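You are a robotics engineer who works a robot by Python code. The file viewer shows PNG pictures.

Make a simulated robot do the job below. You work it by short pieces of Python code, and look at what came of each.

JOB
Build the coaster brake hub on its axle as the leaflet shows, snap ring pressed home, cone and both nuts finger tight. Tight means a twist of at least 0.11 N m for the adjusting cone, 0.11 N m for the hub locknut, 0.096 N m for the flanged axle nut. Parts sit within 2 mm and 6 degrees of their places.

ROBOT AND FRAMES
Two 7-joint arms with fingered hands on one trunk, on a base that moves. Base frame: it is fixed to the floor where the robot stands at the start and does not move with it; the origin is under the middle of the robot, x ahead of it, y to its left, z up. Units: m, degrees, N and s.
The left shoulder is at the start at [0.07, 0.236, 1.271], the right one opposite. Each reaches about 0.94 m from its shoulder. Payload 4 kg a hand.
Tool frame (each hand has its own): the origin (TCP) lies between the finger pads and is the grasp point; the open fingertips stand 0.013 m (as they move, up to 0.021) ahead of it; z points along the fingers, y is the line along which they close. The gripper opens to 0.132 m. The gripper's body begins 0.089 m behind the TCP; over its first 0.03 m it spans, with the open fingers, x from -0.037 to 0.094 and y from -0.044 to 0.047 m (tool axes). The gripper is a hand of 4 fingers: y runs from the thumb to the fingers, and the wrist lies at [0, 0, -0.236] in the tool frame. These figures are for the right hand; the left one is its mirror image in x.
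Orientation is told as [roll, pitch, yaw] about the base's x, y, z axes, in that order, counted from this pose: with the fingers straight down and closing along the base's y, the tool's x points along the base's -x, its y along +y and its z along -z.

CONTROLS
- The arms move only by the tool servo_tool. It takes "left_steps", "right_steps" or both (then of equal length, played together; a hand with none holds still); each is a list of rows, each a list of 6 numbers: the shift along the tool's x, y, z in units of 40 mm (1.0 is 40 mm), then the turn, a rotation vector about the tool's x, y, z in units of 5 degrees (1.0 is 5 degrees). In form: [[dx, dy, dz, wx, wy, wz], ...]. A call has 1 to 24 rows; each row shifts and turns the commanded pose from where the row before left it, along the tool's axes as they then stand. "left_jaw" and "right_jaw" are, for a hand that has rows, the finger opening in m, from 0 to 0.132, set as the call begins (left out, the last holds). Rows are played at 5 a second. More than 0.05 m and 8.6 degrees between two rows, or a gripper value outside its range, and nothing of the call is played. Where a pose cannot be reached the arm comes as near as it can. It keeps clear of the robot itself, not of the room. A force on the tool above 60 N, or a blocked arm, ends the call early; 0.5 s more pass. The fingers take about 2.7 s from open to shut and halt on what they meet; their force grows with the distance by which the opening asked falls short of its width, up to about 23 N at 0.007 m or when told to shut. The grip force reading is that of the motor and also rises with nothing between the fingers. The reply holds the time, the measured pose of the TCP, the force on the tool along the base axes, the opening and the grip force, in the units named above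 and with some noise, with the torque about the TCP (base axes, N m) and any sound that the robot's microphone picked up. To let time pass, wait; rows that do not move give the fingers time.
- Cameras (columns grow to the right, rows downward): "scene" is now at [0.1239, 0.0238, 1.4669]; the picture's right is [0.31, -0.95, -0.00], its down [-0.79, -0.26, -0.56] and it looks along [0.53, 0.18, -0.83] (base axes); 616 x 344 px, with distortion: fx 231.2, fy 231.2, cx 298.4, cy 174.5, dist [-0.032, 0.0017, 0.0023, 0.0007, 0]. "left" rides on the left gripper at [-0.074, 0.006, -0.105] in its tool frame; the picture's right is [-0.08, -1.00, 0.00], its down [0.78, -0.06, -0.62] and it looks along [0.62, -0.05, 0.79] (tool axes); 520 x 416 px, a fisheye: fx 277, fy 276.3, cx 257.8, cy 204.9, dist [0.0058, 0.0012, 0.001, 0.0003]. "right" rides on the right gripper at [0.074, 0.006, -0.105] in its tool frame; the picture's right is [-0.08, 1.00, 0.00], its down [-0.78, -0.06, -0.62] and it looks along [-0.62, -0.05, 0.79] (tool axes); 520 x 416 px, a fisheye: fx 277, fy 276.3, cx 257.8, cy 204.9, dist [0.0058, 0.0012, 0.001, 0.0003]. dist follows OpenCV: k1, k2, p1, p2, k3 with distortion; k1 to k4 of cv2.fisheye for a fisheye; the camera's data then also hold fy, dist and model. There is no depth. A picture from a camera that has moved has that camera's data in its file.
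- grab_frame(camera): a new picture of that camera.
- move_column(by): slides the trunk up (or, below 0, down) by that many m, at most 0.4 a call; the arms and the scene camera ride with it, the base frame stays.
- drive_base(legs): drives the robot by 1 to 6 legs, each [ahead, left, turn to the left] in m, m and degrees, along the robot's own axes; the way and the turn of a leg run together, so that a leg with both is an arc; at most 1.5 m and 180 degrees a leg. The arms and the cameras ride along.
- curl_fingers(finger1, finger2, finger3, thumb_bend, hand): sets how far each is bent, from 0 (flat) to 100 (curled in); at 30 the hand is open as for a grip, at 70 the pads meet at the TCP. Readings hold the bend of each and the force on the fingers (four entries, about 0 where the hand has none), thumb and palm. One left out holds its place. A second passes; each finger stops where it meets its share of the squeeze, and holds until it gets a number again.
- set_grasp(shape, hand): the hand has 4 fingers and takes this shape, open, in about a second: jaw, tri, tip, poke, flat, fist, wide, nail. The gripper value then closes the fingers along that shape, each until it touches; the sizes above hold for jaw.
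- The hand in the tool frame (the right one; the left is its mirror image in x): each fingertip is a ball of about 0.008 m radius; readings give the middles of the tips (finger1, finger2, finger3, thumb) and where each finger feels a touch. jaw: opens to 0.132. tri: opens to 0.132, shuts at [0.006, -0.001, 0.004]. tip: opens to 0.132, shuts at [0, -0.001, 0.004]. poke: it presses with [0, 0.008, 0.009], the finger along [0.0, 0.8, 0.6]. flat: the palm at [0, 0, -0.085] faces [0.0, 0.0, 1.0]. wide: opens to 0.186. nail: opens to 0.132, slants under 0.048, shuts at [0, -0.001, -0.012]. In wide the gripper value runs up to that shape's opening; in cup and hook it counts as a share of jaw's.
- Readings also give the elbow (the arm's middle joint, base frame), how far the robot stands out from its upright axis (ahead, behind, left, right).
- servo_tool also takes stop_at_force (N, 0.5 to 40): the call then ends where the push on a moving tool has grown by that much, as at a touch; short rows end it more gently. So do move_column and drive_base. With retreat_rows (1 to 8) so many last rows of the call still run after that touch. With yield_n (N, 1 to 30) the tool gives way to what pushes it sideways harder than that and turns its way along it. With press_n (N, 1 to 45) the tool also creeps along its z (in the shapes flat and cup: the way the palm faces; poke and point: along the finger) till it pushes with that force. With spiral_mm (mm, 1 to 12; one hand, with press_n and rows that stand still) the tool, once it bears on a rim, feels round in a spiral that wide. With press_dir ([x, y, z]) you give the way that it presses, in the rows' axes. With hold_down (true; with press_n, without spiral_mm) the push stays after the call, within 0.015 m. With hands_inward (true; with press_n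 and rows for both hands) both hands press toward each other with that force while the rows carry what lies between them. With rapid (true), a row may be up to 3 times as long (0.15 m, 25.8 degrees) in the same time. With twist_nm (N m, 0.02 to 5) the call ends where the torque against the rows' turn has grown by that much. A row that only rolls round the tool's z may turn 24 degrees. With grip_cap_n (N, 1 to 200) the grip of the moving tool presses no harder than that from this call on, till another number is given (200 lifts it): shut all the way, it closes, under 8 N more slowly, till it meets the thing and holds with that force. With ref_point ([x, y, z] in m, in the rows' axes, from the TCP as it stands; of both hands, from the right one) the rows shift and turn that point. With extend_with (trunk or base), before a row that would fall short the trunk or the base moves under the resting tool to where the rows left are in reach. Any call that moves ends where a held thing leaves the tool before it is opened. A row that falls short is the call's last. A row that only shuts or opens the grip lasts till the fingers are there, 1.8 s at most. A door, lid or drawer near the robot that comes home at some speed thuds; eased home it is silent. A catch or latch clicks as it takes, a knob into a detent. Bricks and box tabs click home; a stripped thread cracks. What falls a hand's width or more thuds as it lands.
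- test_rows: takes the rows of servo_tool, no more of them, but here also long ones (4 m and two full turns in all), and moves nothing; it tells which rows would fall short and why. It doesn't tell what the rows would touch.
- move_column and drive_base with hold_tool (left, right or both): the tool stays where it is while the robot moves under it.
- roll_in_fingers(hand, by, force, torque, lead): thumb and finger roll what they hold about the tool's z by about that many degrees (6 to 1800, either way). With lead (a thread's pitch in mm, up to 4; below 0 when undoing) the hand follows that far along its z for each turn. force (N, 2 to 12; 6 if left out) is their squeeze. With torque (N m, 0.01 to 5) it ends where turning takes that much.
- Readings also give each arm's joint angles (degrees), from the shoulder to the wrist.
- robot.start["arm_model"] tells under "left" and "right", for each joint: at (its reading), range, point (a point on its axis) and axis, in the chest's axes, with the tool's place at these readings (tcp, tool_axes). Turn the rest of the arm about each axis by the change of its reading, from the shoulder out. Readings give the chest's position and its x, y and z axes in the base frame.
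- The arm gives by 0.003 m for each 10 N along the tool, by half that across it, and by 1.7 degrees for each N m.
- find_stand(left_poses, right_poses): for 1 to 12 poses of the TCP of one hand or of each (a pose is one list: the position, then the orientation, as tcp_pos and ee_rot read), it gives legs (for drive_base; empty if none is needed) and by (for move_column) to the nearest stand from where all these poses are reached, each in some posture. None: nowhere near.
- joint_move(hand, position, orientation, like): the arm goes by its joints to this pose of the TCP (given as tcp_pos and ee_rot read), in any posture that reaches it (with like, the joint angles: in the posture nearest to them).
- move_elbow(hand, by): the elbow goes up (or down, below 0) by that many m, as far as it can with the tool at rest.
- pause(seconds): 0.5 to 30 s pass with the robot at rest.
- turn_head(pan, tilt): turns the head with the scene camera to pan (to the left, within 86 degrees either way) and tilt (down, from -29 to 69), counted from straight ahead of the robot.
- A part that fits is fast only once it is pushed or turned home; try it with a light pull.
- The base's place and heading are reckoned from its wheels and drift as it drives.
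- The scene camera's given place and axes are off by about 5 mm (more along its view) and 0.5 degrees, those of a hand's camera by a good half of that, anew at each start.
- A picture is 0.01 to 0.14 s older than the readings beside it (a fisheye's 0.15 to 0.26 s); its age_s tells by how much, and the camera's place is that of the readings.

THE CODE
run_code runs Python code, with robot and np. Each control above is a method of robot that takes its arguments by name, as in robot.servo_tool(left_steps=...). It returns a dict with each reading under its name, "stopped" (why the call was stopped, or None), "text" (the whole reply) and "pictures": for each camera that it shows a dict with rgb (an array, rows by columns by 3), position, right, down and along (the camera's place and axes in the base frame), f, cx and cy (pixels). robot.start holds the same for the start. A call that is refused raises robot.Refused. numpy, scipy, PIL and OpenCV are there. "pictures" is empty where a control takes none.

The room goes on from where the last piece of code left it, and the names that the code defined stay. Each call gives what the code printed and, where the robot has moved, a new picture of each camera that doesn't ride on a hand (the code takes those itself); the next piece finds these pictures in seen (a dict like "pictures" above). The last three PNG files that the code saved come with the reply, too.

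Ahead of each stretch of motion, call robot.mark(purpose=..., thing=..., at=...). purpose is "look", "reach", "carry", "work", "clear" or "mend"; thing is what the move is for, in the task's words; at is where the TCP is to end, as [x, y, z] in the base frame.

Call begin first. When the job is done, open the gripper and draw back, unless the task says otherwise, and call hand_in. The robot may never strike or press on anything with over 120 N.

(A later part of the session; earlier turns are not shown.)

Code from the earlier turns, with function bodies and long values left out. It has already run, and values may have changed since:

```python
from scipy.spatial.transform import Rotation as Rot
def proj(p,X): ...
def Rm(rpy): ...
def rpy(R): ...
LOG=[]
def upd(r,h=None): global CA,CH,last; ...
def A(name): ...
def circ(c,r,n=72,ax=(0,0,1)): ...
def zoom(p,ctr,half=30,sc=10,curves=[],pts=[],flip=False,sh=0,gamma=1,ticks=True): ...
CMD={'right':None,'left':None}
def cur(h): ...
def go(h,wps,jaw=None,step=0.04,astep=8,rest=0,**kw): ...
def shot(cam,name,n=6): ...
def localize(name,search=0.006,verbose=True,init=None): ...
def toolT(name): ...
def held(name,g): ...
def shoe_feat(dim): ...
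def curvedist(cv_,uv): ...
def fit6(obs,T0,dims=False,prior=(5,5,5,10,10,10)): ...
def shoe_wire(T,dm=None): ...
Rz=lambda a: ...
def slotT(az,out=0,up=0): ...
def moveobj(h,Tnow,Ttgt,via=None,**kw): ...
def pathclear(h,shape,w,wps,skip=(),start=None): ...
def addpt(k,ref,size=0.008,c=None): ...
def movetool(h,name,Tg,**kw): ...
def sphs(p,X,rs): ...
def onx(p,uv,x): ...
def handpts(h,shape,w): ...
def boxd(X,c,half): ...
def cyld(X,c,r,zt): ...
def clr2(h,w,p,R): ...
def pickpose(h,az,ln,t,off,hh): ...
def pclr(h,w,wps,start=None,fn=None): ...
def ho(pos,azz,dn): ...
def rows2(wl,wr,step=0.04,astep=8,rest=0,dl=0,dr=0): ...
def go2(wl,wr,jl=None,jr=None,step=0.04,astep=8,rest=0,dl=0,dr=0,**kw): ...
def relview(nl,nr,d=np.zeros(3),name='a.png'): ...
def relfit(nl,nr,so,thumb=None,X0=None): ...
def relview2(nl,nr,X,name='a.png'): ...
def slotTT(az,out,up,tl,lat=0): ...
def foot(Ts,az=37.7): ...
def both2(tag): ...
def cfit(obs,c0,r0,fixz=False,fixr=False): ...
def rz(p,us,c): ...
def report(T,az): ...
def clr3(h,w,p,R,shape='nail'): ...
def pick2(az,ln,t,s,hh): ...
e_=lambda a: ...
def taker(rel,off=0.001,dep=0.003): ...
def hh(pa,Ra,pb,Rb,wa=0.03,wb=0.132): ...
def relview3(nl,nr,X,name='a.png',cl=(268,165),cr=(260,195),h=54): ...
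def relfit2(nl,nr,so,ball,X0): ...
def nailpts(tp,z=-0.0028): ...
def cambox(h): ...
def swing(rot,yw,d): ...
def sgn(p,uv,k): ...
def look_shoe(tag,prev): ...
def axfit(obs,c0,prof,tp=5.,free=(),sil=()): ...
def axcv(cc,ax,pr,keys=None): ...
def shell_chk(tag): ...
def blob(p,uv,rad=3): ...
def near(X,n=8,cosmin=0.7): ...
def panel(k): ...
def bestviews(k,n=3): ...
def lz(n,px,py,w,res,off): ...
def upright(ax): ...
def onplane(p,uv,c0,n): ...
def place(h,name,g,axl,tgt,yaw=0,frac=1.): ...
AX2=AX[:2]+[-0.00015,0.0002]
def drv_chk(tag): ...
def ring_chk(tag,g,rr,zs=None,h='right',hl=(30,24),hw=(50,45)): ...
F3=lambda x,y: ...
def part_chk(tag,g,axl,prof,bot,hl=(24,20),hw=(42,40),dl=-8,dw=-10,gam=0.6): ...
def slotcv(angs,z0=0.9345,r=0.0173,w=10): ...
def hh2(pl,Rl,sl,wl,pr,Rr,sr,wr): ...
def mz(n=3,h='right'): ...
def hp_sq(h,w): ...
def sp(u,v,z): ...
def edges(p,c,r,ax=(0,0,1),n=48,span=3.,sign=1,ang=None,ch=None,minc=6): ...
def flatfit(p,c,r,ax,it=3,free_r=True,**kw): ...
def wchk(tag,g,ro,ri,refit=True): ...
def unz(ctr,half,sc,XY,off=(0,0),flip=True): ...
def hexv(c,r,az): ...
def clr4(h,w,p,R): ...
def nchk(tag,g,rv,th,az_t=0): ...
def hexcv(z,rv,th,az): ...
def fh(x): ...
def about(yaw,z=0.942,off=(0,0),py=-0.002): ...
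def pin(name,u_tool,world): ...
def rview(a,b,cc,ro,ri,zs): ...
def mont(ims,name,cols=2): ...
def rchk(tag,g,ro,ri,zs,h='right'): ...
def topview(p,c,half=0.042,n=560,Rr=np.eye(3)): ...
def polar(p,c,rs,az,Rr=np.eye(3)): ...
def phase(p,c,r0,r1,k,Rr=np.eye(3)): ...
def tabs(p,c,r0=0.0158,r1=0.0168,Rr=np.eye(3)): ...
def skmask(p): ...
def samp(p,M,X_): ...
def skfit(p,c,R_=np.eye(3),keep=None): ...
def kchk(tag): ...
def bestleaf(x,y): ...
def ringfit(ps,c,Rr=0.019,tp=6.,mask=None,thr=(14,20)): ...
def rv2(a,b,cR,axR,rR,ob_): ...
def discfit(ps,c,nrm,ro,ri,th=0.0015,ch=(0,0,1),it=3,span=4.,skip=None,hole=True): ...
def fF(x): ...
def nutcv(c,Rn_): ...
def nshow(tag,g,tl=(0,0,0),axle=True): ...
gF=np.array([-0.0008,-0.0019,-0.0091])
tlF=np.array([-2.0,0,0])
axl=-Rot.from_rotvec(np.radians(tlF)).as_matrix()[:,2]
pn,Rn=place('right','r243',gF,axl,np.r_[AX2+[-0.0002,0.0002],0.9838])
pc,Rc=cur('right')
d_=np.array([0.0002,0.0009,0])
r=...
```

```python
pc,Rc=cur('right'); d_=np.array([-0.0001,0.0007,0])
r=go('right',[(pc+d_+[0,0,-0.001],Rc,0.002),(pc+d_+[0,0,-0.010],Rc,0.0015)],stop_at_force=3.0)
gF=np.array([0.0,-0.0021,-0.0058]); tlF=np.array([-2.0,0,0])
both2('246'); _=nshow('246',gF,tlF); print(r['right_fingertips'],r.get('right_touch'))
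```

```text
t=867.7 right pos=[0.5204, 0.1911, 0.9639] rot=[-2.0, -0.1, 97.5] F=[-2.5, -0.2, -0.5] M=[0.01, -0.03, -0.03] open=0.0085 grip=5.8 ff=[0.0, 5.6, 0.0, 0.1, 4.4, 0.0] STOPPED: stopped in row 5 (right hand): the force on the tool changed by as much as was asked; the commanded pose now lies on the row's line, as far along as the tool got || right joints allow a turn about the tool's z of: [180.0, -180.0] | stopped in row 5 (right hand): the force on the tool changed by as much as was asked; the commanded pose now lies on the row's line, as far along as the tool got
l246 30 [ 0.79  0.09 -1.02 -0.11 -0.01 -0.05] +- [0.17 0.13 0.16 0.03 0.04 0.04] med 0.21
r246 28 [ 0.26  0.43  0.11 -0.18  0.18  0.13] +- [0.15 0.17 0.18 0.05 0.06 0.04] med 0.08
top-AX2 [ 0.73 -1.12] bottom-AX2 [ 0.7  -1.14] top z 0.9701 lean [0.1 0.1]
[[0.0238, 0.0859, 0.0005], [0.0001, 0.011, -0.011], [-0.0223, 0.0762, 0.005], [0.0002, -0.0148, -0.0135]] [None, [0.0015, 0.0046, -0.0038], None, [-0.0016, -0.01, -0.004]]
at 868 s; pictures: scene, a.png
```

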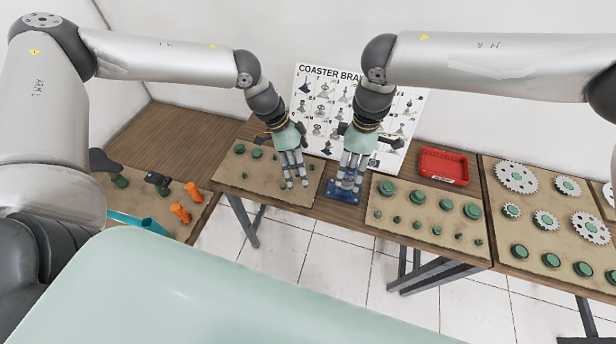

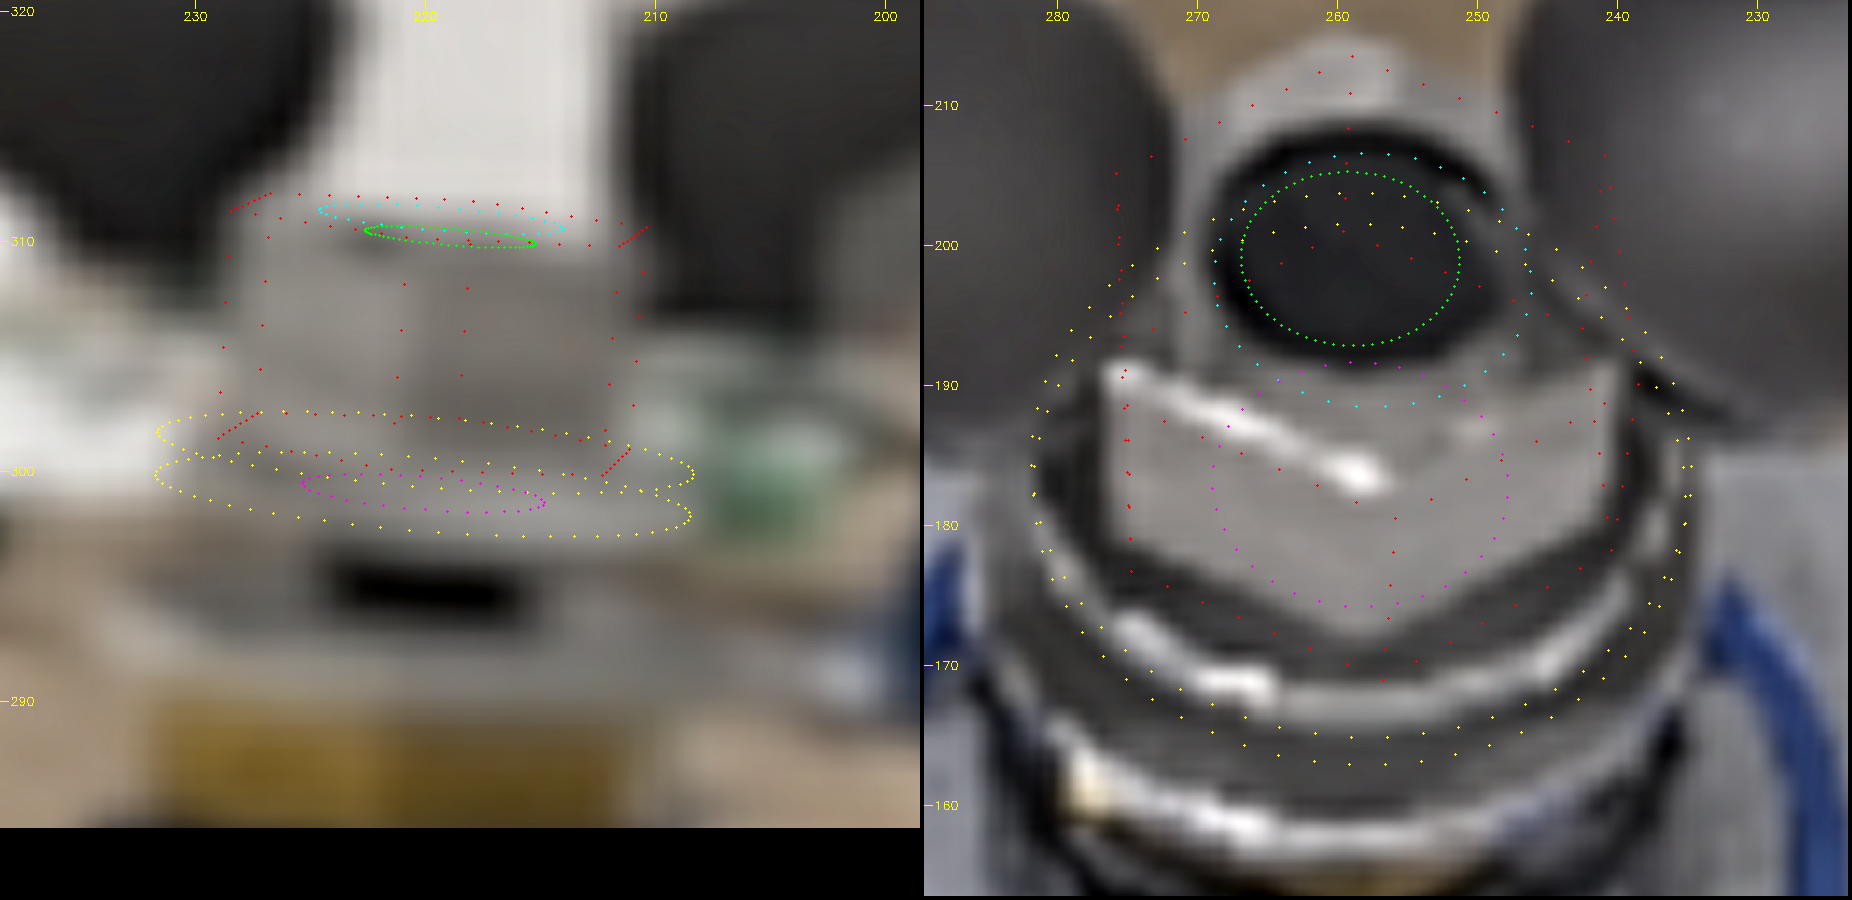

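```python
for i,l in enumerate(LOG):
    t_=l.get('text','')
    if 'roll' in t_.lower() and 'stroke' in t_.lower() or 'rolled' in t_.lower():
        print(i,LOG[i-1]['t'],LOG[i-1].get('right_tcp_pos'),LOG[i-1].get('right_ee_rot'),LOG[i-1].get('right_opening'),'->',l['t'],l['right_tcp_pos'],l['right_ee_rot'],l['right_opening']); print('   ',[s for s in t_.split('\n') if 'roll' in s.lower() or 'stop' in s.lower()])
print(len(LOG))
i0=[i for i,l in enumerate(LOG) if 'rolled' in l.get('text','').lower()][-1]
for l in LOG[i0:i0+32]: print(l['t'],l['right_tcp_pos'],l['right_ee_rot'],l['right_opening'],l['right_grasp_force'],l['right_moment'],l['right_force'],(l['stopped'] or '')[:70])
```

```text
212 441.1 [0.5205, 0.1941, 0.9334] [0.0, -0.1, 97.7] 0.0307 -> 491.8 [0.5228, 0.1932, 0.9307] [-0.3, -0.4, 97.1] 0.0296
    ['fingers rolled: 720.0']
214 494.9 [0.5216, 0.1927, 0.9336] [0.0, 0.0, -0.3] 0.0294 -> 564.9 [0.5217, 0.1937, 0.9326] [0.0, -0.4, 40.6] 0.0297
    ['fingers rolled: 859.0']
249 628.3 [0.5188, 0.193, 0.9415] [0.0, 0.1, 97.8] 0.0255 -> 690.0 [0.5228, 0.1942, 0.9424] [0.0, -0.4, -63.1] 0.0234
    ['fingers rolled: 1060.0']
346
690.0 [0.5228, 0.1942, 0.9424] [0.0, -0.4, -63.1] 0.0234 0.0 [-0.03, -0.03, -0.01] [0.1, -0.3, -0.4] 
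690.8 [0.5228, 0.1941, 0.9424] [0.0, -0.4, -63.1] 0.0287 0.1 [0.04, -0.01, 0.0] [-0.7, 0.4, 0.1] 
693.9 [0.5218, 0.1921, 0.943] [0.1, 0.0, -170.2] 0.0285 0.1 [0.01, 0.02, 0.03] [-0.5, 1.1, -0.7] 
696.2 [0.522, 0.1917, 0.9432] [0.1, 0.1, -170.5] 0.0136 13.9 [0.03, -0.01, 0.04] [0.5, -1.4, -0.2] 
701.4 [0.522, 0.193, 0.9437] [0.2, 0.1, 7.2] 0.0132 14.4 [-0.01, -0.02, 0.05] [-0.2, 6.1, 0.4] 
701.9 [0.5219, 0.193, 0.9437] [0.2, 0.1, 7.2] 0.0132 14.2 [-0.05, -0.03, 0.06] [1.8, 5.3, 1.3] 
702.4 [0.5219, 0.193, 0.9437] [0.2, 0.1, 7.2] 0.0132 14.4 [-0.05, 0.03, 0.05] [1.3, 4.6, 0.9] 
705.5 [0.5223, 0.1928, 0.9437] [-0.4, 0.1, -60.5] 0.0128 13.8 [-0.06, 0.02, 0.01] [2.4, 6.6, 1.6] 
706.0 [0.5223, 0.1928, 0.9437] [-0.5, -0.1, -60.8] 0.0128 13.9 [-0.08, 0.02, 0.03] [3.0, 4.9, 0.9] 
706.5 [0.5223, 0.1928, 0.9437] [-0.5, -0.1, -60.8] 0.0128 14.0 [-0.07, 0.04, 0.01] [2.4, 4.8, 1.0] 
709.2 [0.5221, 0.193, 0.944] [-0.6, -0.1, -60.8] 0.0306 0.1 [-0.02, 0.0, 0.0] [-0.2, -0.3, -0.4] 
712.8 [0.5216, 0.1904, 0.9404] [0.0, 0.4, -115.4] 0.0305 0.0 [0.01, -0.01, 0.01] [-0.4, 0.5, -0.2] 
714.7 [0.5221, 0.1904, 0.9401] [-0.1, 0.5, -115.6] 0.0177 11.7 [0.04, -0.04, 0.0] [0.7, -2.4, 1.6] 
715.7 [0.5221, 0.1904, 0.9404] [-0.1, 0.5, -115.6] 0.017 11.5 [-0.01, -0.05, -0.01] [-1.3, -1.7, -3.0] 
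717.3 [0.5229, 0.192, 0.9408] [-0.1, 0.5, -115.6] 0.023 0.0 [0.02, 0.03, 0.01] [0.6, 0.0, 0.2] 
717.9 [0.5231, 0.1903, 0.9447] [-0.1, 0.5, -115.6] 0.0227 0.1 [0.02, 0.01, 0.0] [0.5, -0.6, 0.0] 
719.6 [0.5244, 0.1908, 0.9429] [-0.1, 0.5, -115.6] 0.0129 12.0 [0.0, 0.0, 0.02] [0.1, -0.2, 1.7] 
723.6 [0.52, 0.1941, 0.9454] [-0.4, -0.4, 96.5] 0.013 11.9 [0.0, -0.02, -0.01] [1.2, 0.7, 1.8] stopped in row 18 (right hand): the torque grew by the amount asked; t
724.1 [0.52, 0.1941, 0.9454] [-0.4, -0.4, 96.5] 0.0129 12.2 [0.01, -0.01, 0.04] [2.7, -1.1, 2.3] 
724.6 [0.52, 0.1941, 0.9454] [-0.4, -0.4, 96.5] 0.0129 11.2 [-0.02, -0.02, 0.04] [2.9, -0.5, 0.7] 
726.0 [0.5205, 0.1943, 0.9459] [-0.5, -0.5, 94.9] 0.0116 18.7 [0.02, -0.02, 0.11] [0.9, -1.3, 1.0] stopped in row 5 (right hand): the torque grew by the amount asked; th
726.5 [0.5205, 0.1943, 0.9459] [-0.6, -0.6, 94.8] 0.0116 19.0 [0.01, 0.0, 0.05] [1.3, -1.0, -0.4] 
727.0 [0.5205, 0.1943, 0.9459] [-0.6, -0.6, 94.8] 0.0116 19.6 [-0.01, 0.04, 0.05] [0.5, -2.1, 0.9] 
727.5 [0.5205, 0.1943, 0.9459] [-0.6, -0.6, 94.8] 0.0116 19.2 [0.02, 0.06, 0.05] [-0.2, -2.5, 1.1] 
728.2 [0.5205, 0.1938, 0.9461] [-0.4, -0.5, 92.3] 0.0112 19.0 [0.04, 0.05, 0.18] [-0.6, -1.0, -0.1] 
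728.7 [0.5206, 0.1938, 0.9461] [-0.4, -0.5, 92.3] 0.0112 18.9 [0.02, 0.02, 0.22] [0.5, -0.1, -0.7] 
729.2 [0.5206, 0.1938, 0.9461] [-0.4, -0.4, 92.3] 0.0112 19.3 [-0.02, 0.0, 0.18] [-1.0, 0.6, 0.8] 
729.7 [0.5206, 0.1938, 0.9461] [-0.4, -0.4, 92.3] 0.0112 19.2 [0.03, -0.02, 0.2] [-0.5, 1.1, -0.6] 
731.4 [0.5201, 0.1932, 0.9445] [-0.5, -0.3, 91.9] 0.0289 0.0 [-0.01, 0.02, -0.04] [-0.2, -0.2, 0.3] 
732.7 [0.5238, 0.1642, 0.9591] [0.0, -0.2, 97.7] 0.0289 0.0 [0.02, 0.01, -0.01] [-0.5, 1.2, 0.1] 
736.5 [0.6215, -0.2024, 0.8353] [-0.2, -0.3, 102.1] 0.0513 0.0 [0.01, 0.01, 0.02] [0.0, 0.3, 0.4] 
738.3 [0.6212, -0.2009, 0.8192] [-0.1, -0.3, 102.3] 0.0513 0.0 [0.0, 0.01, -0.01] [0.0, 0.3, 0.0]
at 868 s; pictures: none, as the robot has not moved
```

```python
gF=np.array([0.0,-0.002,-0.0095])
pn,Rn=place('right','r246',gF,np.array([0,0,-1.]),np.r_[AX2+[-0.0004,0.0],0.9694]); print((pn-cur('right')[0]).round(4),rpy(Rn).round(1))
robot.mark(purpose='work',thing='flanged axle nut',at=[0.5200,0.1928,0.9555])
pc,Rc=cur('right')
r=go('right',[(pc+[0,0,0.0001],Rc),(pc+[-0.0003,0.0003,0.0],Rc),(pn,Rn,0.002)],jaw=0.020,rest=1)
a,b=both2('247'); Tt=toolT('r247'); print('hand centre-AX2',((held('r247',gF)[:2]-AX2)*1000).round(2),held('r247',gF)[2].round(4),r['right_fingertips'])
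def nworld(tag,z,az,extra=[]):
    a,b=A('l'+tag),A('r'+tag); cc=np.r_[AX2,z]; Rn_=Rm([0,0,az])
    cv_=nutcv(cc,Rn_)[:3]+[circ(np.r_[AX2,0.9695],0.0033),circ(np.r_[AX2,0.954],0.0125)]+extra
    mont([zoom(a,proj(a,cc)+[0,-8],(22,18),21,cv_,flip=True,sh=0.8,gamma=.9),zoom(b,proj(b,cc)+[0,-12],(36,32),13,cv_,flip=True,sh=0.7,gamma=.9)],'a.png')
nworld('247',0.9692,97.7)
```

```text
[-0.0012  0.0011 -0.0043] [-0.2 -0.2 97.5]
t=870.1 right pos=[0.5195, 0.1923, 0.9605] rot=[-0.3, 0.1, 97.5] F=[0.7, 0.0, -0.5] M=[-0.01, -0.04, -0.03] open=0.0195 grip=0.0 ff=[0.1, 0.1, 0.1, 0.0, 0.1, 0.0] || right joints allow a turn about the tool's z of: [180.0, -180.0]
   read-cmd [ 0.3  0.1  0.9 -0.3 -0.2  0. ]
l247 30 [ 0.96  0.06 -1.07 -0.11  0.01 -0.08] +- [0.18 0.13 0.17 0.03 0.04 0.04] med 0.21
r247 26 [ 0.33  1.41  1.01 -0.2   0.03  0.05] +- [0.14 0.17 0.2  0.05 0.06 0.04] med 0.09
hand centre-AX2 [-0.46  0.9 ] 0.9705 [[0.0231, 0.1015, -0.0119], [0.0008, 0.0184, -0.0104], [-0.0237, 0.103, -0.0126], [0.0006, -0.0195, -0.0115]]
at 870 s; pictures: scene, a.png
```

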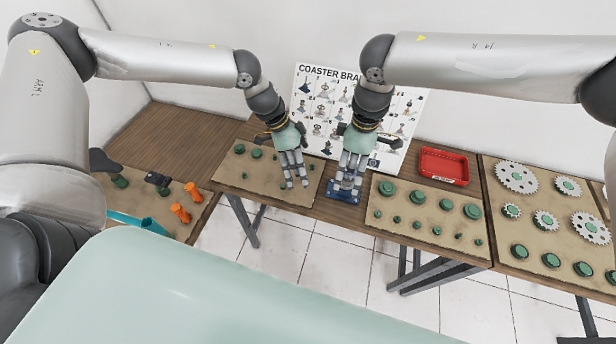

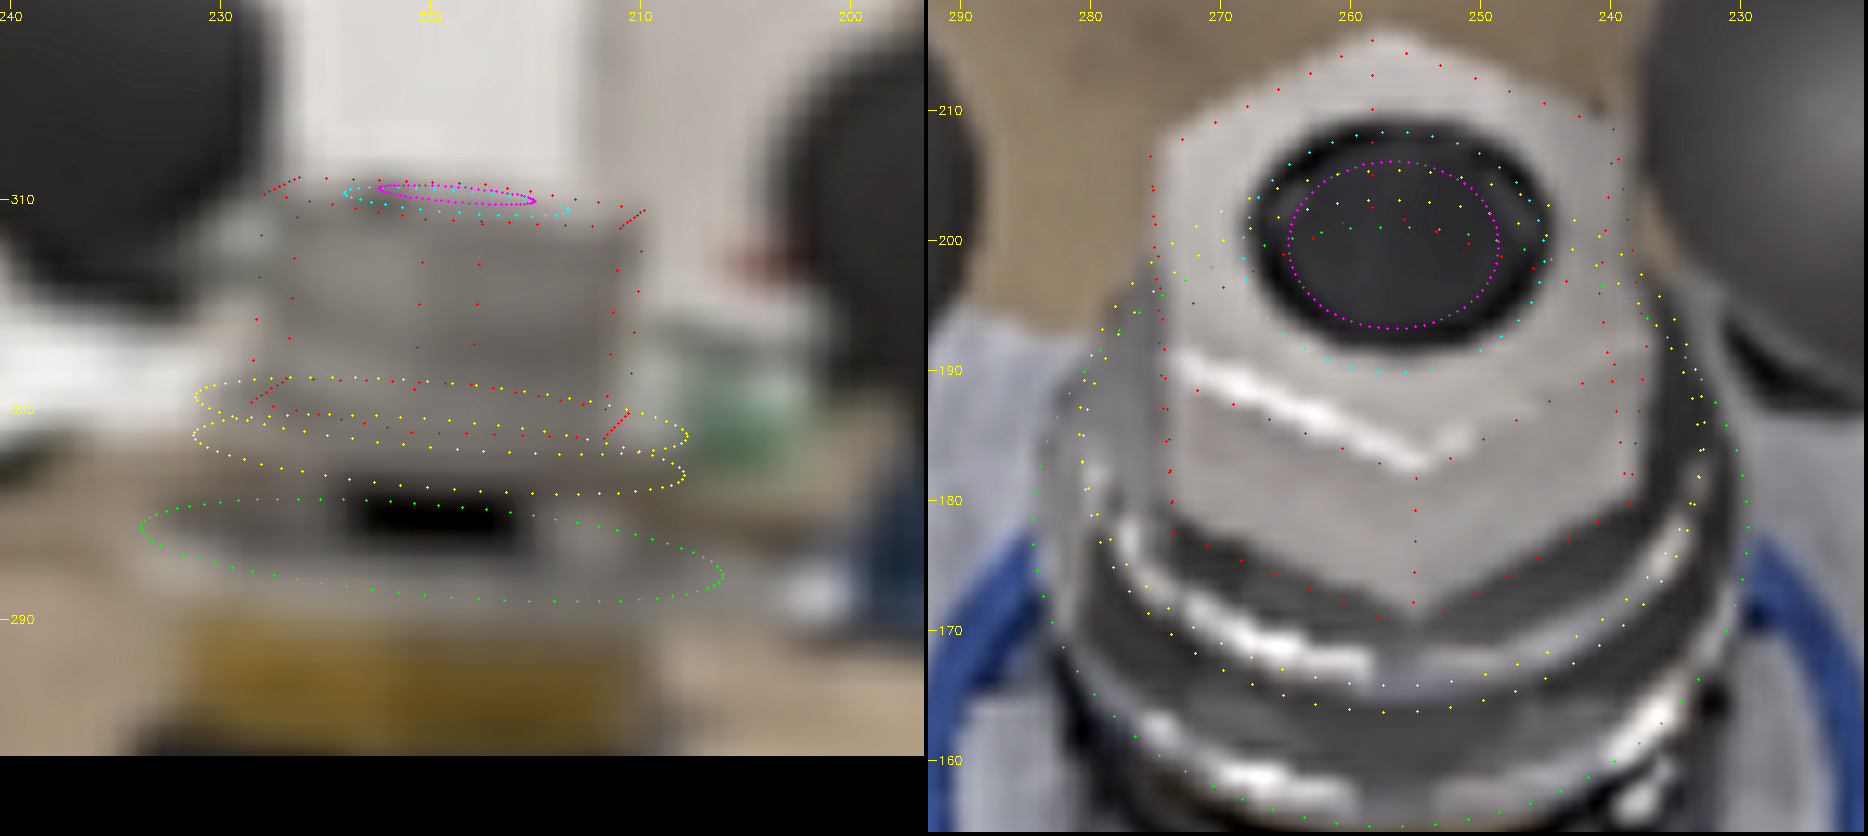

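```python
r=upd(robot.roll_in_fingers(hand='right',by=900,force=6,lead=1.0),'right'); CMD['right']=None
print([s for s in r['text'].split('\n') if 'roll' in s.lower() or 'stop' in s.lower() or 'sound' in s.lower()])
a,b=both2('248'); print('hand centre-AX2',((held('r248',gF)[:2]-AX2)*1000).round(2),held('r248',gF)[2].round(4),r['right_fingertips'])
nworld('248',0.9668,97.7)
```

```text
t=930.6 right pos=[0.5219, 0.1917, 0.9642] rot=[-0.1, 0.1, 96.2] F=[0.5, 0.9, -0.3] M=[0.01, 0.03, 0.03] open=0.0168 grip=0.1 ff=[0.1, 0.0, 0.1, 0.0, 0.0, 0.0] || fingers rolled: 900.0 | strokes: 7
['fingers rolled: 900.0']
l248 32 [ 0.79  0.01 -1.01 -0.1  -0.03 -0.06] +- [0.17 0.13 0.17 0.03 0.04 0.04] med 0.19
r248 25 [-0.13  0.5  -0.28 -0.04  0.26  0.11] +- [0.15 0.17 0.18 0.05 0.06 0.04] med 0.09
hand centre-AX2 [ 2.16 -0.72] 0.9734 [[0.0236, 0.0999, -0.0102], [0.0, 0.0157, -0.0105], [-0.0229, 0.0963, -0.0079], [0.0003, -0.0183, -0.0128]]
at 931 s; pictures: scene, a.png
```

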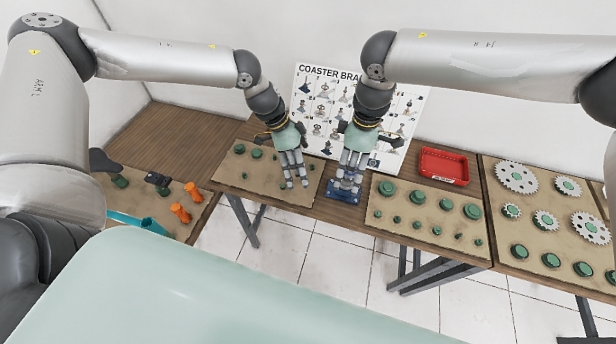

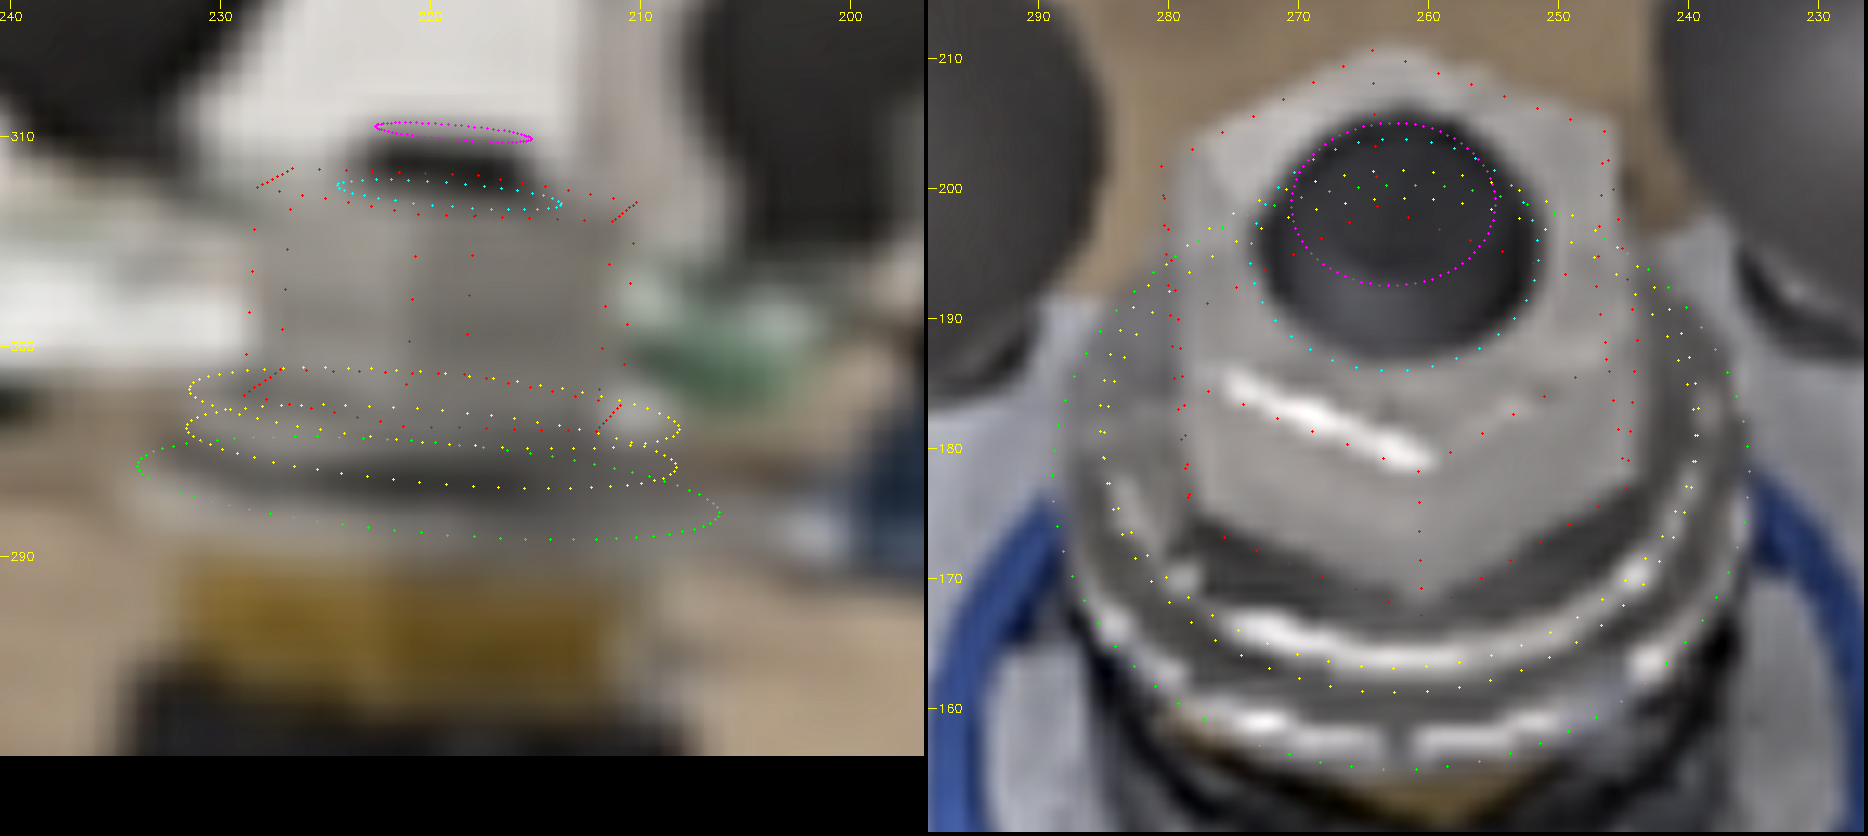

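```python
gF=np.array([0.0,-0.0015,-0.0105])
pn,Rn=place('right','r248',gF,np.array([0,0,-1.]),np.r_[AX2+[0.0003,-0.0002],0.9670]); print((pn-cur('right')[0]).round(4),rpy(Rn).round(1))
pc,Rc=cur('right')
r=go('right',[(np.r_[pn[:2],pc[2]-0.002],Rn,0.004),(pn,Rn,0.003)],stop_at_force=3,rest=1)
shot('right','r249'); b=localize('r249'); hc=held('r249',gF); print('hand centre-AX2',((hc[:2]-AX2)*1000).round(2),hc[2].round(4))
if not r['stopped'] and np.abs(hc[:2]-AX2).max()<0.0018 and abs(hc[2]-0.967)<0.002:
    r=upd(robot.roll_in_fingers(hand='right',by=840,force=6,lead=1.0),'right'); CMD['right']=None
    print([s for s in r['text'].split('\n') if 'roll' in s.lower() or 'stop' in s.lower() or 'sound' in s.lower()])
a,b=both2('250'); print('hand centre-AX2',((held('r250',gF)[:2]-AX2)*1000).round(2),held('r250',gF)[2].round(4),r['right_fingertips'])
nworld('250',0.965,97.7)
```

```text
[-0.0013  0.0006 -0.0074] [-0.3 -0.  96.2]
t=931.7 right pos=[0.5204, 0.1931, 0.955] rot=[-0.1, 0.1, 96.2] F=[-0.6, 0.3, 0.2] M=[0.02, -0.01, -0.01] open=0.0167 grip=0.2 ff=[0.0, 0.0, 0.0, 0.0, 1.3, 0.0] || right joints allow a turn about the tool's z of: [180.0, -180.0]
   read-cmd [-0.2  0.8 -1.8 -0.1  0.1 -0. ]
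r249 25 [-0.02  0.79  0.07 -0.15  0.29  0.11] +- [0.14 0.17 0.19 0.05 0.06 0.04] med 0.09
hand centre-AX2 [-0.    0.24] 0.9666
t=981.6 right pos=[0.5245, 0.1941, 0.9584] rot=[0.2, -0.5, -24.6] F=[0.1, 0.3, -0.2] M=[0.01, -0.03, -0.01] open=0.0195 grip=0.1 ff=[0.0, 0.0, 0.0, 0.0, 0.1, 0.0] || fingers rolled: 840.0 | strokes: 6
['fingers rolled: 840.0']
l250 30 [ 0.83  0.05 -0.95 -0.11  0.   -0.09] +- [0.17 0.13 0.17 0.03 0.04 0.04] med 0.21
r250 25 [-1.05 -0.61  0.12  0.13  0.11  0.06] +- [0.22 0.19 0.3  0.06 0.1  0.04] med 0.10
hand centre-AX2 [ 0.34 -1.02] 0.9693 [[0.0234, 0.0986, -0.0089], [0.0002, 0.0167, -0.0107], [-0.0227, 0.1019, -0.0114], [0.0004, -0.0198, -0.0128]]
at 982 s; pictures: scene, a.png
```

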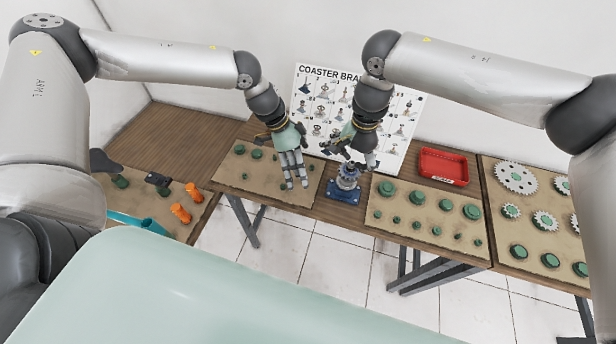

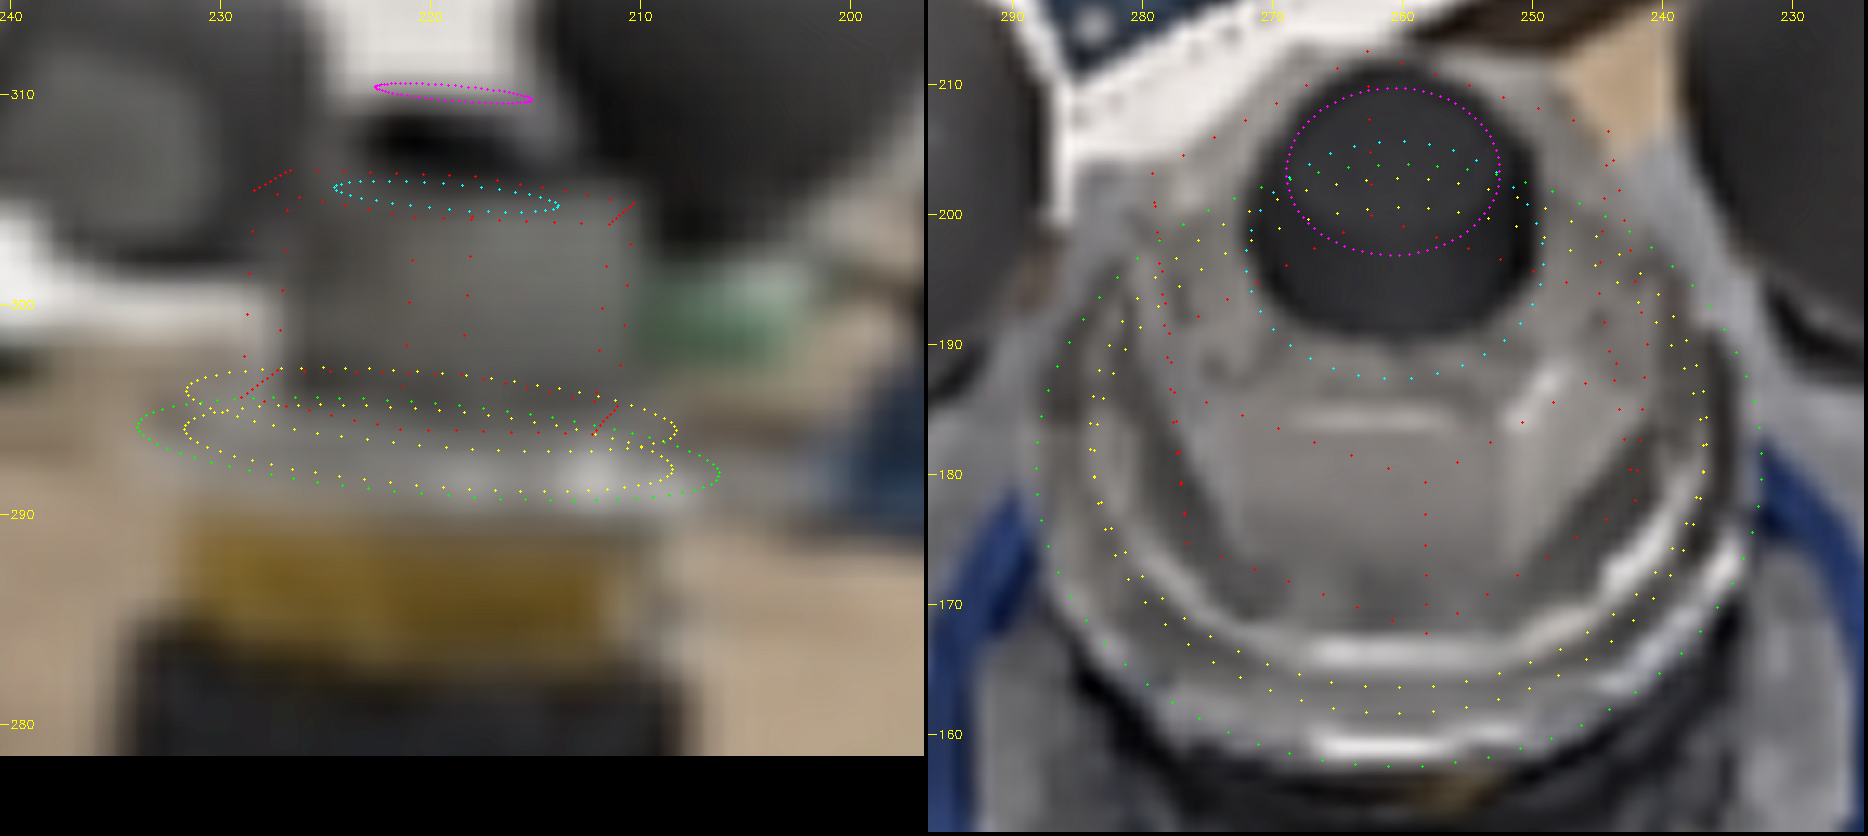

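```python
a,b=A('l250'),A('r250'); ims=[]
for az in (57.4,65.4,73.4):
    cc=np.r_[AX2+[0.0004,-0.0002],0.9657]; cv_=nutcv(cc,Rm([0,0,az]))[:3]
    ims.append(zoom(b,proj(b,cc)+[0,-10],(28,28),11,cv_[:1],flip=True,sh=0.9,gamma=1.1))
ims.append(zoom(b,proj(b,cc)+[0,-10],(28,28),11,[],flip=True,sh=0.9,gamma=1.1))
for nm in ('l247','l248','l250'):
    a=A(nm); ims.append(zoom(a,proj(a,np.r_[AX2,0.957]),(20,18),15,[circ(np.r_[AX2,0.954],0.0125,24)],flip=True,sh=0.9,gamma=1.1))
mont([ims[0],ims[1],ims[2],ims[3]],'a.png',2); mont(ims[4:],'b.png',3)
```

```text
at 982 s; pictures: a.png, b.png
```

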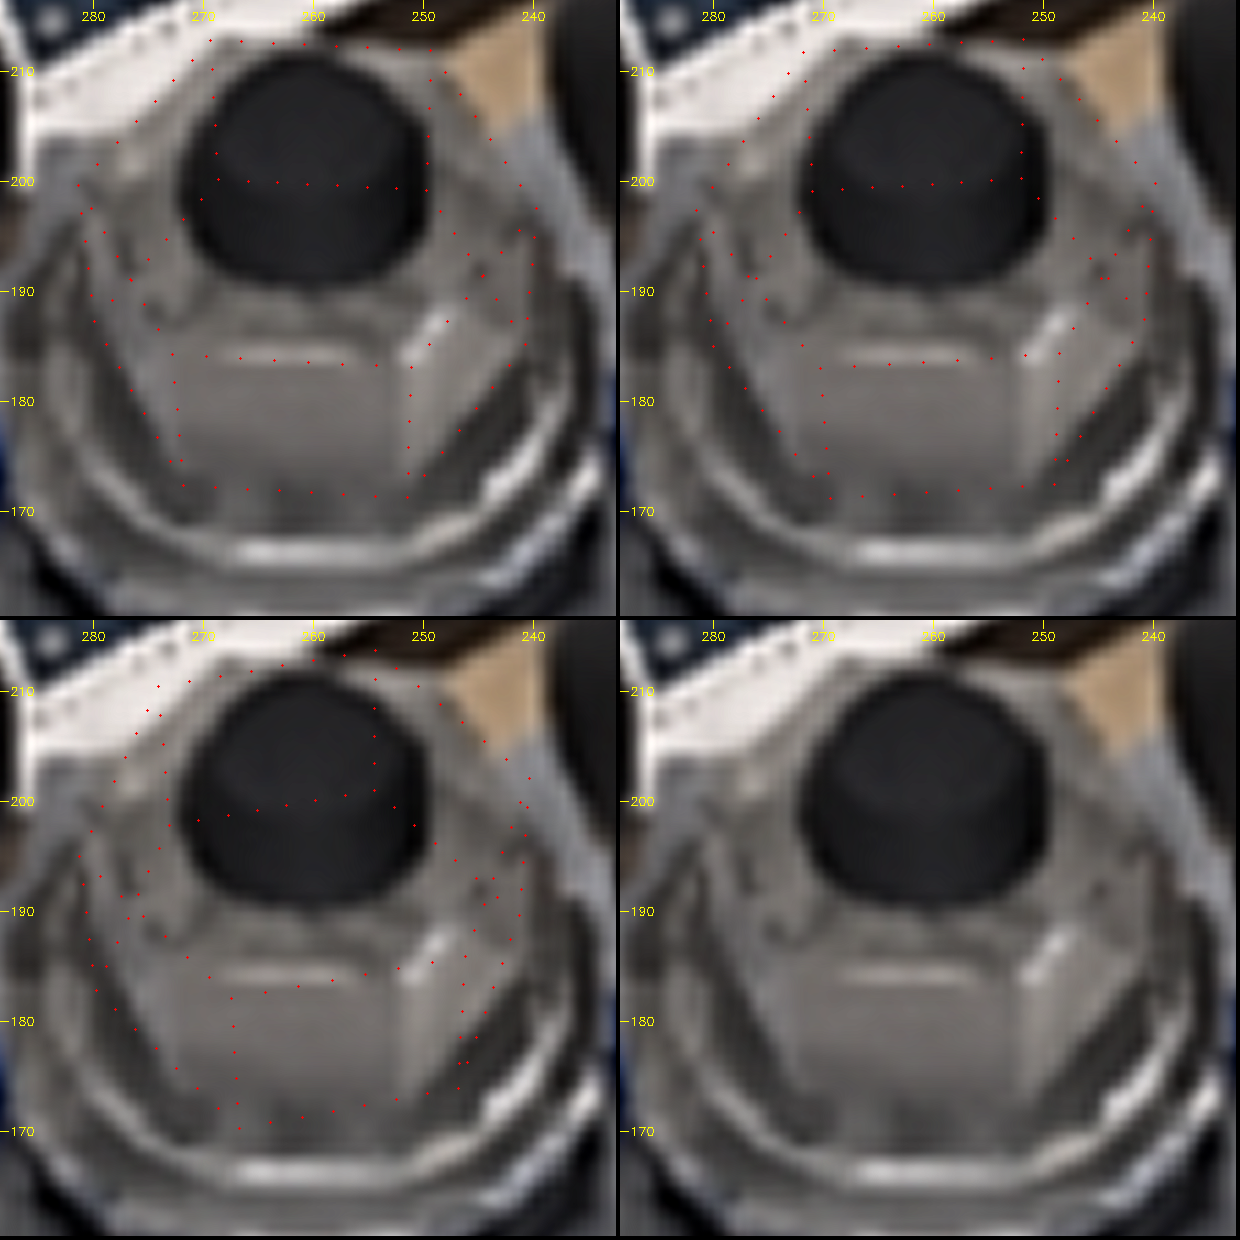

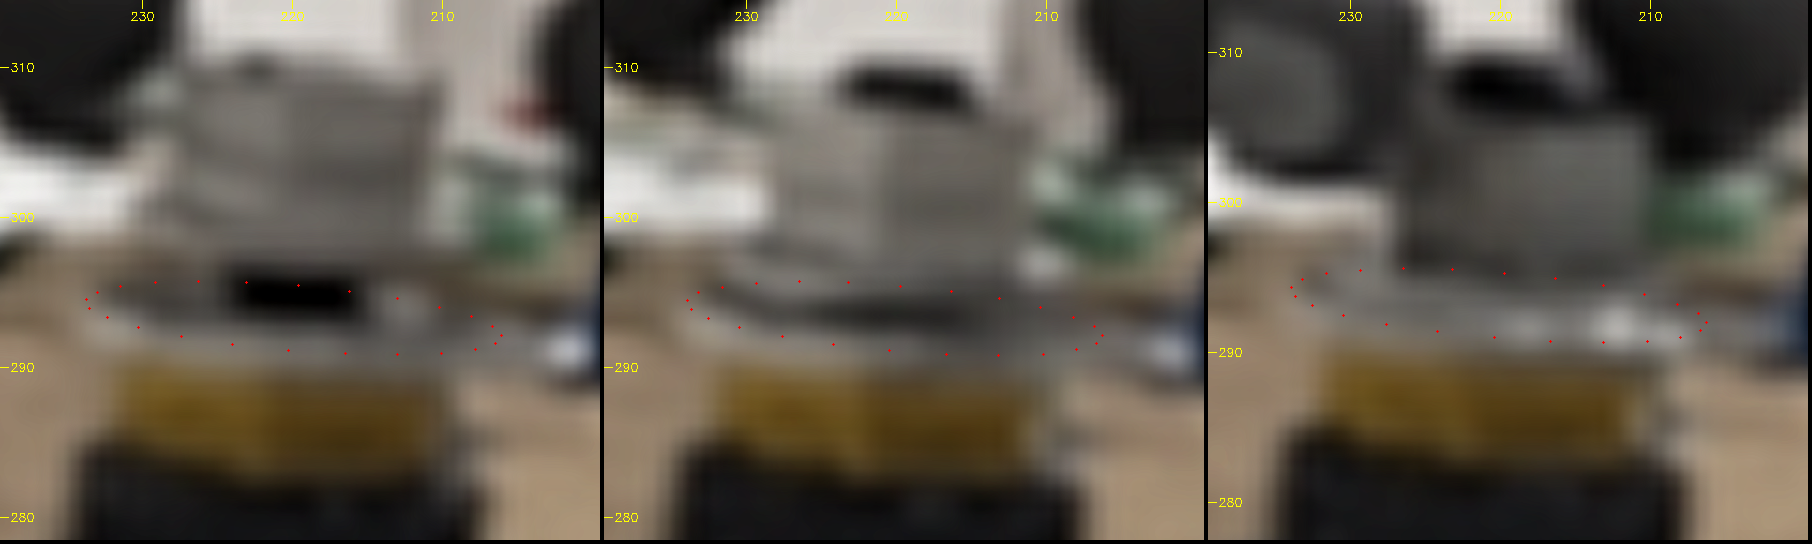

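```python
pc,Rc=cur('right'); print(pc)
w_=[(pc+[0,0,0.0002],Rc)]+[about(y,z,py=-0.0015) for y,z in ((5,0.9585),(40,0.9585),(80,0.958),(117.4,0.9562))]
print([hh2(*cur('left'),'nail',0.098,p_,R_,'nail',0.028)[0] for p_,R_ in w_])
r=go('right',w_,jaw=0.028,rest=1,astep=8.4)
a,b=both2('251'); hc=held('r251',gF); print('hand centre-AX2',((hc[:2]-AX2)*1000).round(2),hc[2].round(4),r['right_fingertips'])
nworld('251',0.9655,117.4)
```

```text
[0.5245 0.1941 0.9584]
[51.0, 35.8, 21.8, 39.5, 96.6]
t=986.5 right pos=[0.5203, 0.1912, 0.9576] rot=[0.1, 0.4, 117.8] F=[-0.1, -1.0, 0.2] M=[0.03, -0.01, 0.02] open=0.0267 grip=0.1 ff=[0.0, 0.0, 0.0, 0.0, 0.0, 0.0] || right joints allow a turn about the tool's z of: [200.0, -160.0]
   read-cmd [-0.4 -1.3  1.4 -0.4 -0.1  0.4]
l251 31 [ 0.68 -0.09 -0.98 -0.09 -0.03 -0.05] +- [0.17 0.13 0.16 0.03 0.04 0.04] med 0.21
r251 2 [-1.47 -1.42 -0.7  -0.12  0.16 -0.15] +- [0.44 0.44 0.78 0.16 0.16 0.18] med 1.78
hand centre-AX2 [-1.6  -1.95] 0.9666 [[0.0234, 0.0986, -0.0089], [-0.0004, 0.0214, -0.0111], [-0.0228, 0.101, -0.0112], [-0.0002, -0.0233, -0.013]]
at 986 s; pictures: scene, a.png
```

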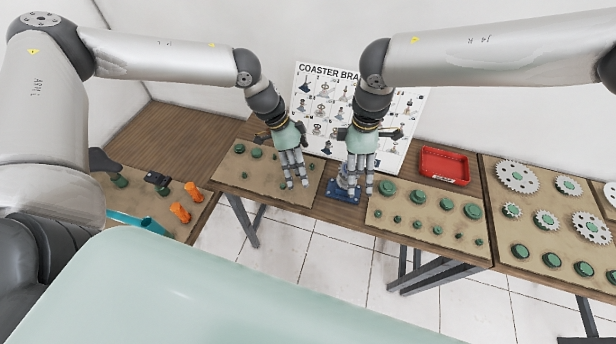

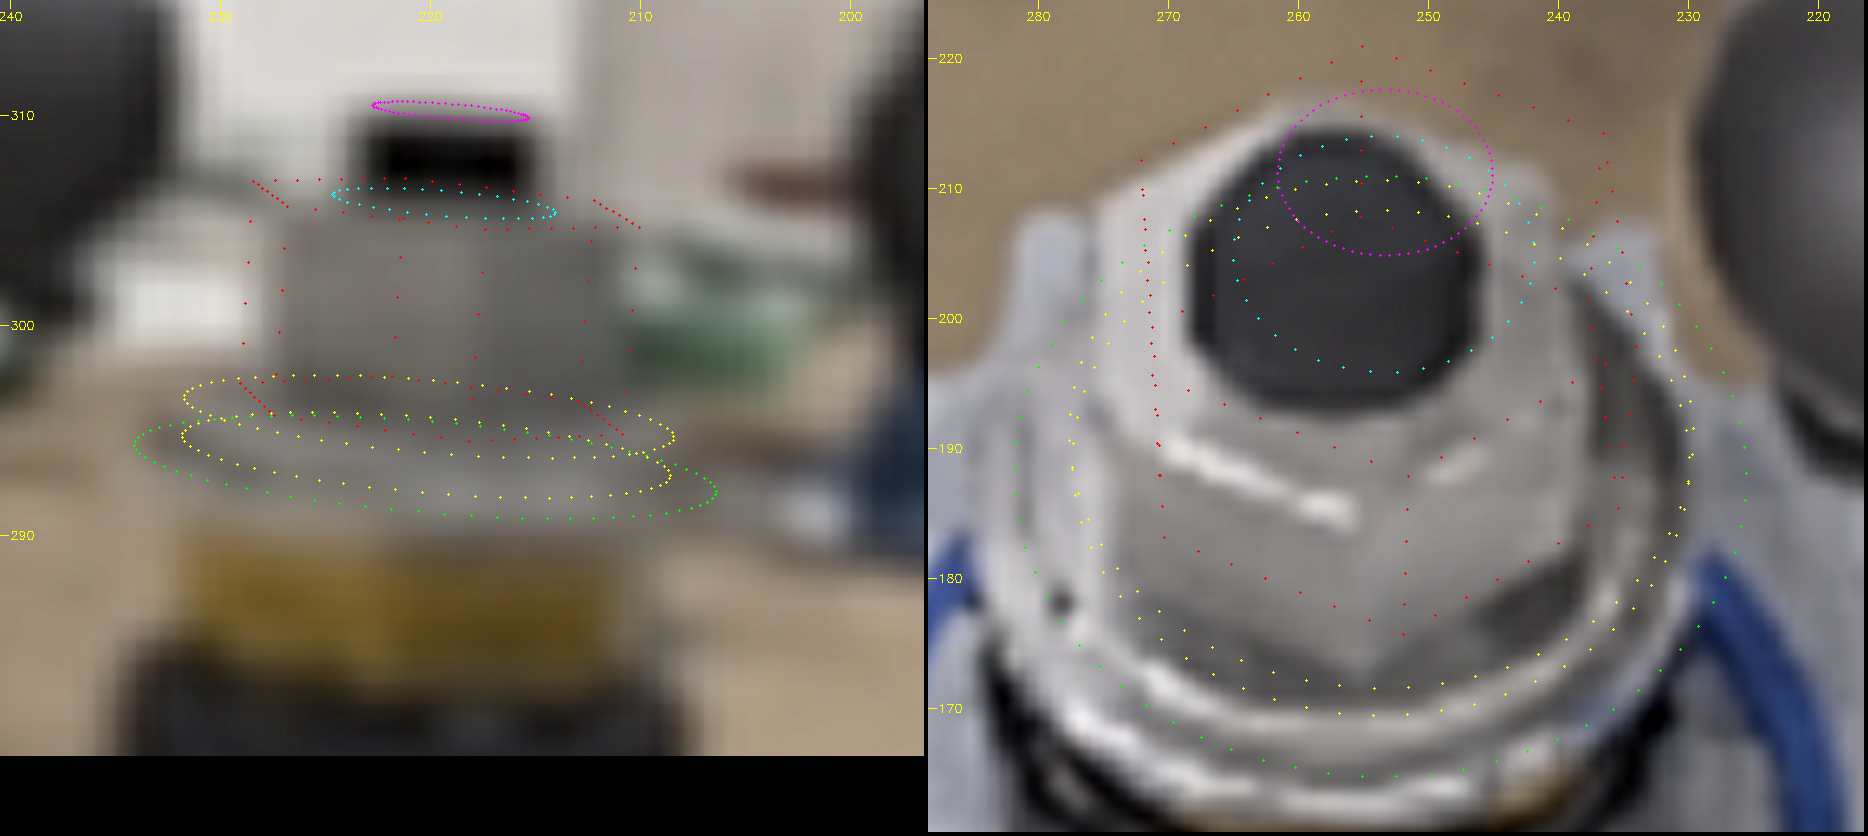

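```python
pc,Rc=cur('right')
r=go('right',[(pc+[0,0,-0.0022],Rc,0.003)],rest=0)
r=go('right',[],jaw=0.0,rest=4,grip_cap_n=13); print(r['right_fingertips'],r.get('right_touch'))
m0=mz(2)
def twist(deg,per,tq=None,dz=0.0):
    n=int(round(deg/per)); rows=[[0,0,dz/n/0.04,0,0,per/5.]]*n; kw=dict(twist_nm=tq) if tq else {}
    r=upd(robot.servo_tool(right_steps=rows,ref_point=[0,-0.002,0],**kw),'right'); CMD['right']=None; return r
r=twist(16,2,0.09); m1=mz(2)
```

```text
t=987.0 right pos=[0.5208, 0.1933, 0.9558] rot=[0.0, 0.2, 117.6] F=[0.1, -1.0, 0.2] M=[-0.01, 0.0, 0.02] open=0.0267 grip=0.0 ff=[0.0, 0.0, 0.0, 0.0, 0.1, 0.0] || right joints allow a turn about the tool's z of: [200.0, -160.0]
   read-cmd [ 0.1  0.8  1.8 -0.2 -0.1  0.2]
t=989.5 right pos=[0.5203, 0.1931, 0.9561] rot=[0.0, 0.2, 117.5] F=[-1.8, -0.2, 0.1] M=[-0.01, 0.02, -0.06] open=0.0089 grip=12.7 ff=[0.0, 10.9, 0.0, 0.0, 9.1, 0.0] || right joints allow a turn about the tool's z of: [200.0, -160.0]
   read-cmd [-0.4  0.6  2.1 -0.2 -0.1  0.1]
[[0.0237, 0.0804, 0.0018], [-0.0001, 0.0094, -0.0109], [-0.0232, 0.0862, -0.0002], [-0.0007, -0.0169, -0.0133]] [None, [0.0021, 0.0046, -0.0083], None, [-0.0009, -0.0117, -0.0103]]
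Mz [0.02, -0.02] 0.0 F [-1.89, -0.8, 0.73]
t=992.1 right pos=[0.5204, 0.1926, 0.9567] rot=[0.1, 0.2, 109.3] F=[-2.7, 0.1, -0.3] M=[0.04, 0.01, 0.05] open=0.008 grip=13.2 ff=[0.1, 11.5, 0.0, 0.0, 9.8, 0.1] STOPPED: stopped in row 5 (right hand): the torque grew by the amount asked; the commanded pose is now the measured one || right joints allow a turn about the tool's z of: [190.0, -170.0] | stopped in row 5 (right hand): the torque grew by the amount asked; the commanded pose is now the measured one
Mz [0.06, 0.04] 0.05 F [-2.19, 0.48, 0.28]
at 993 s; pictures: scene
```

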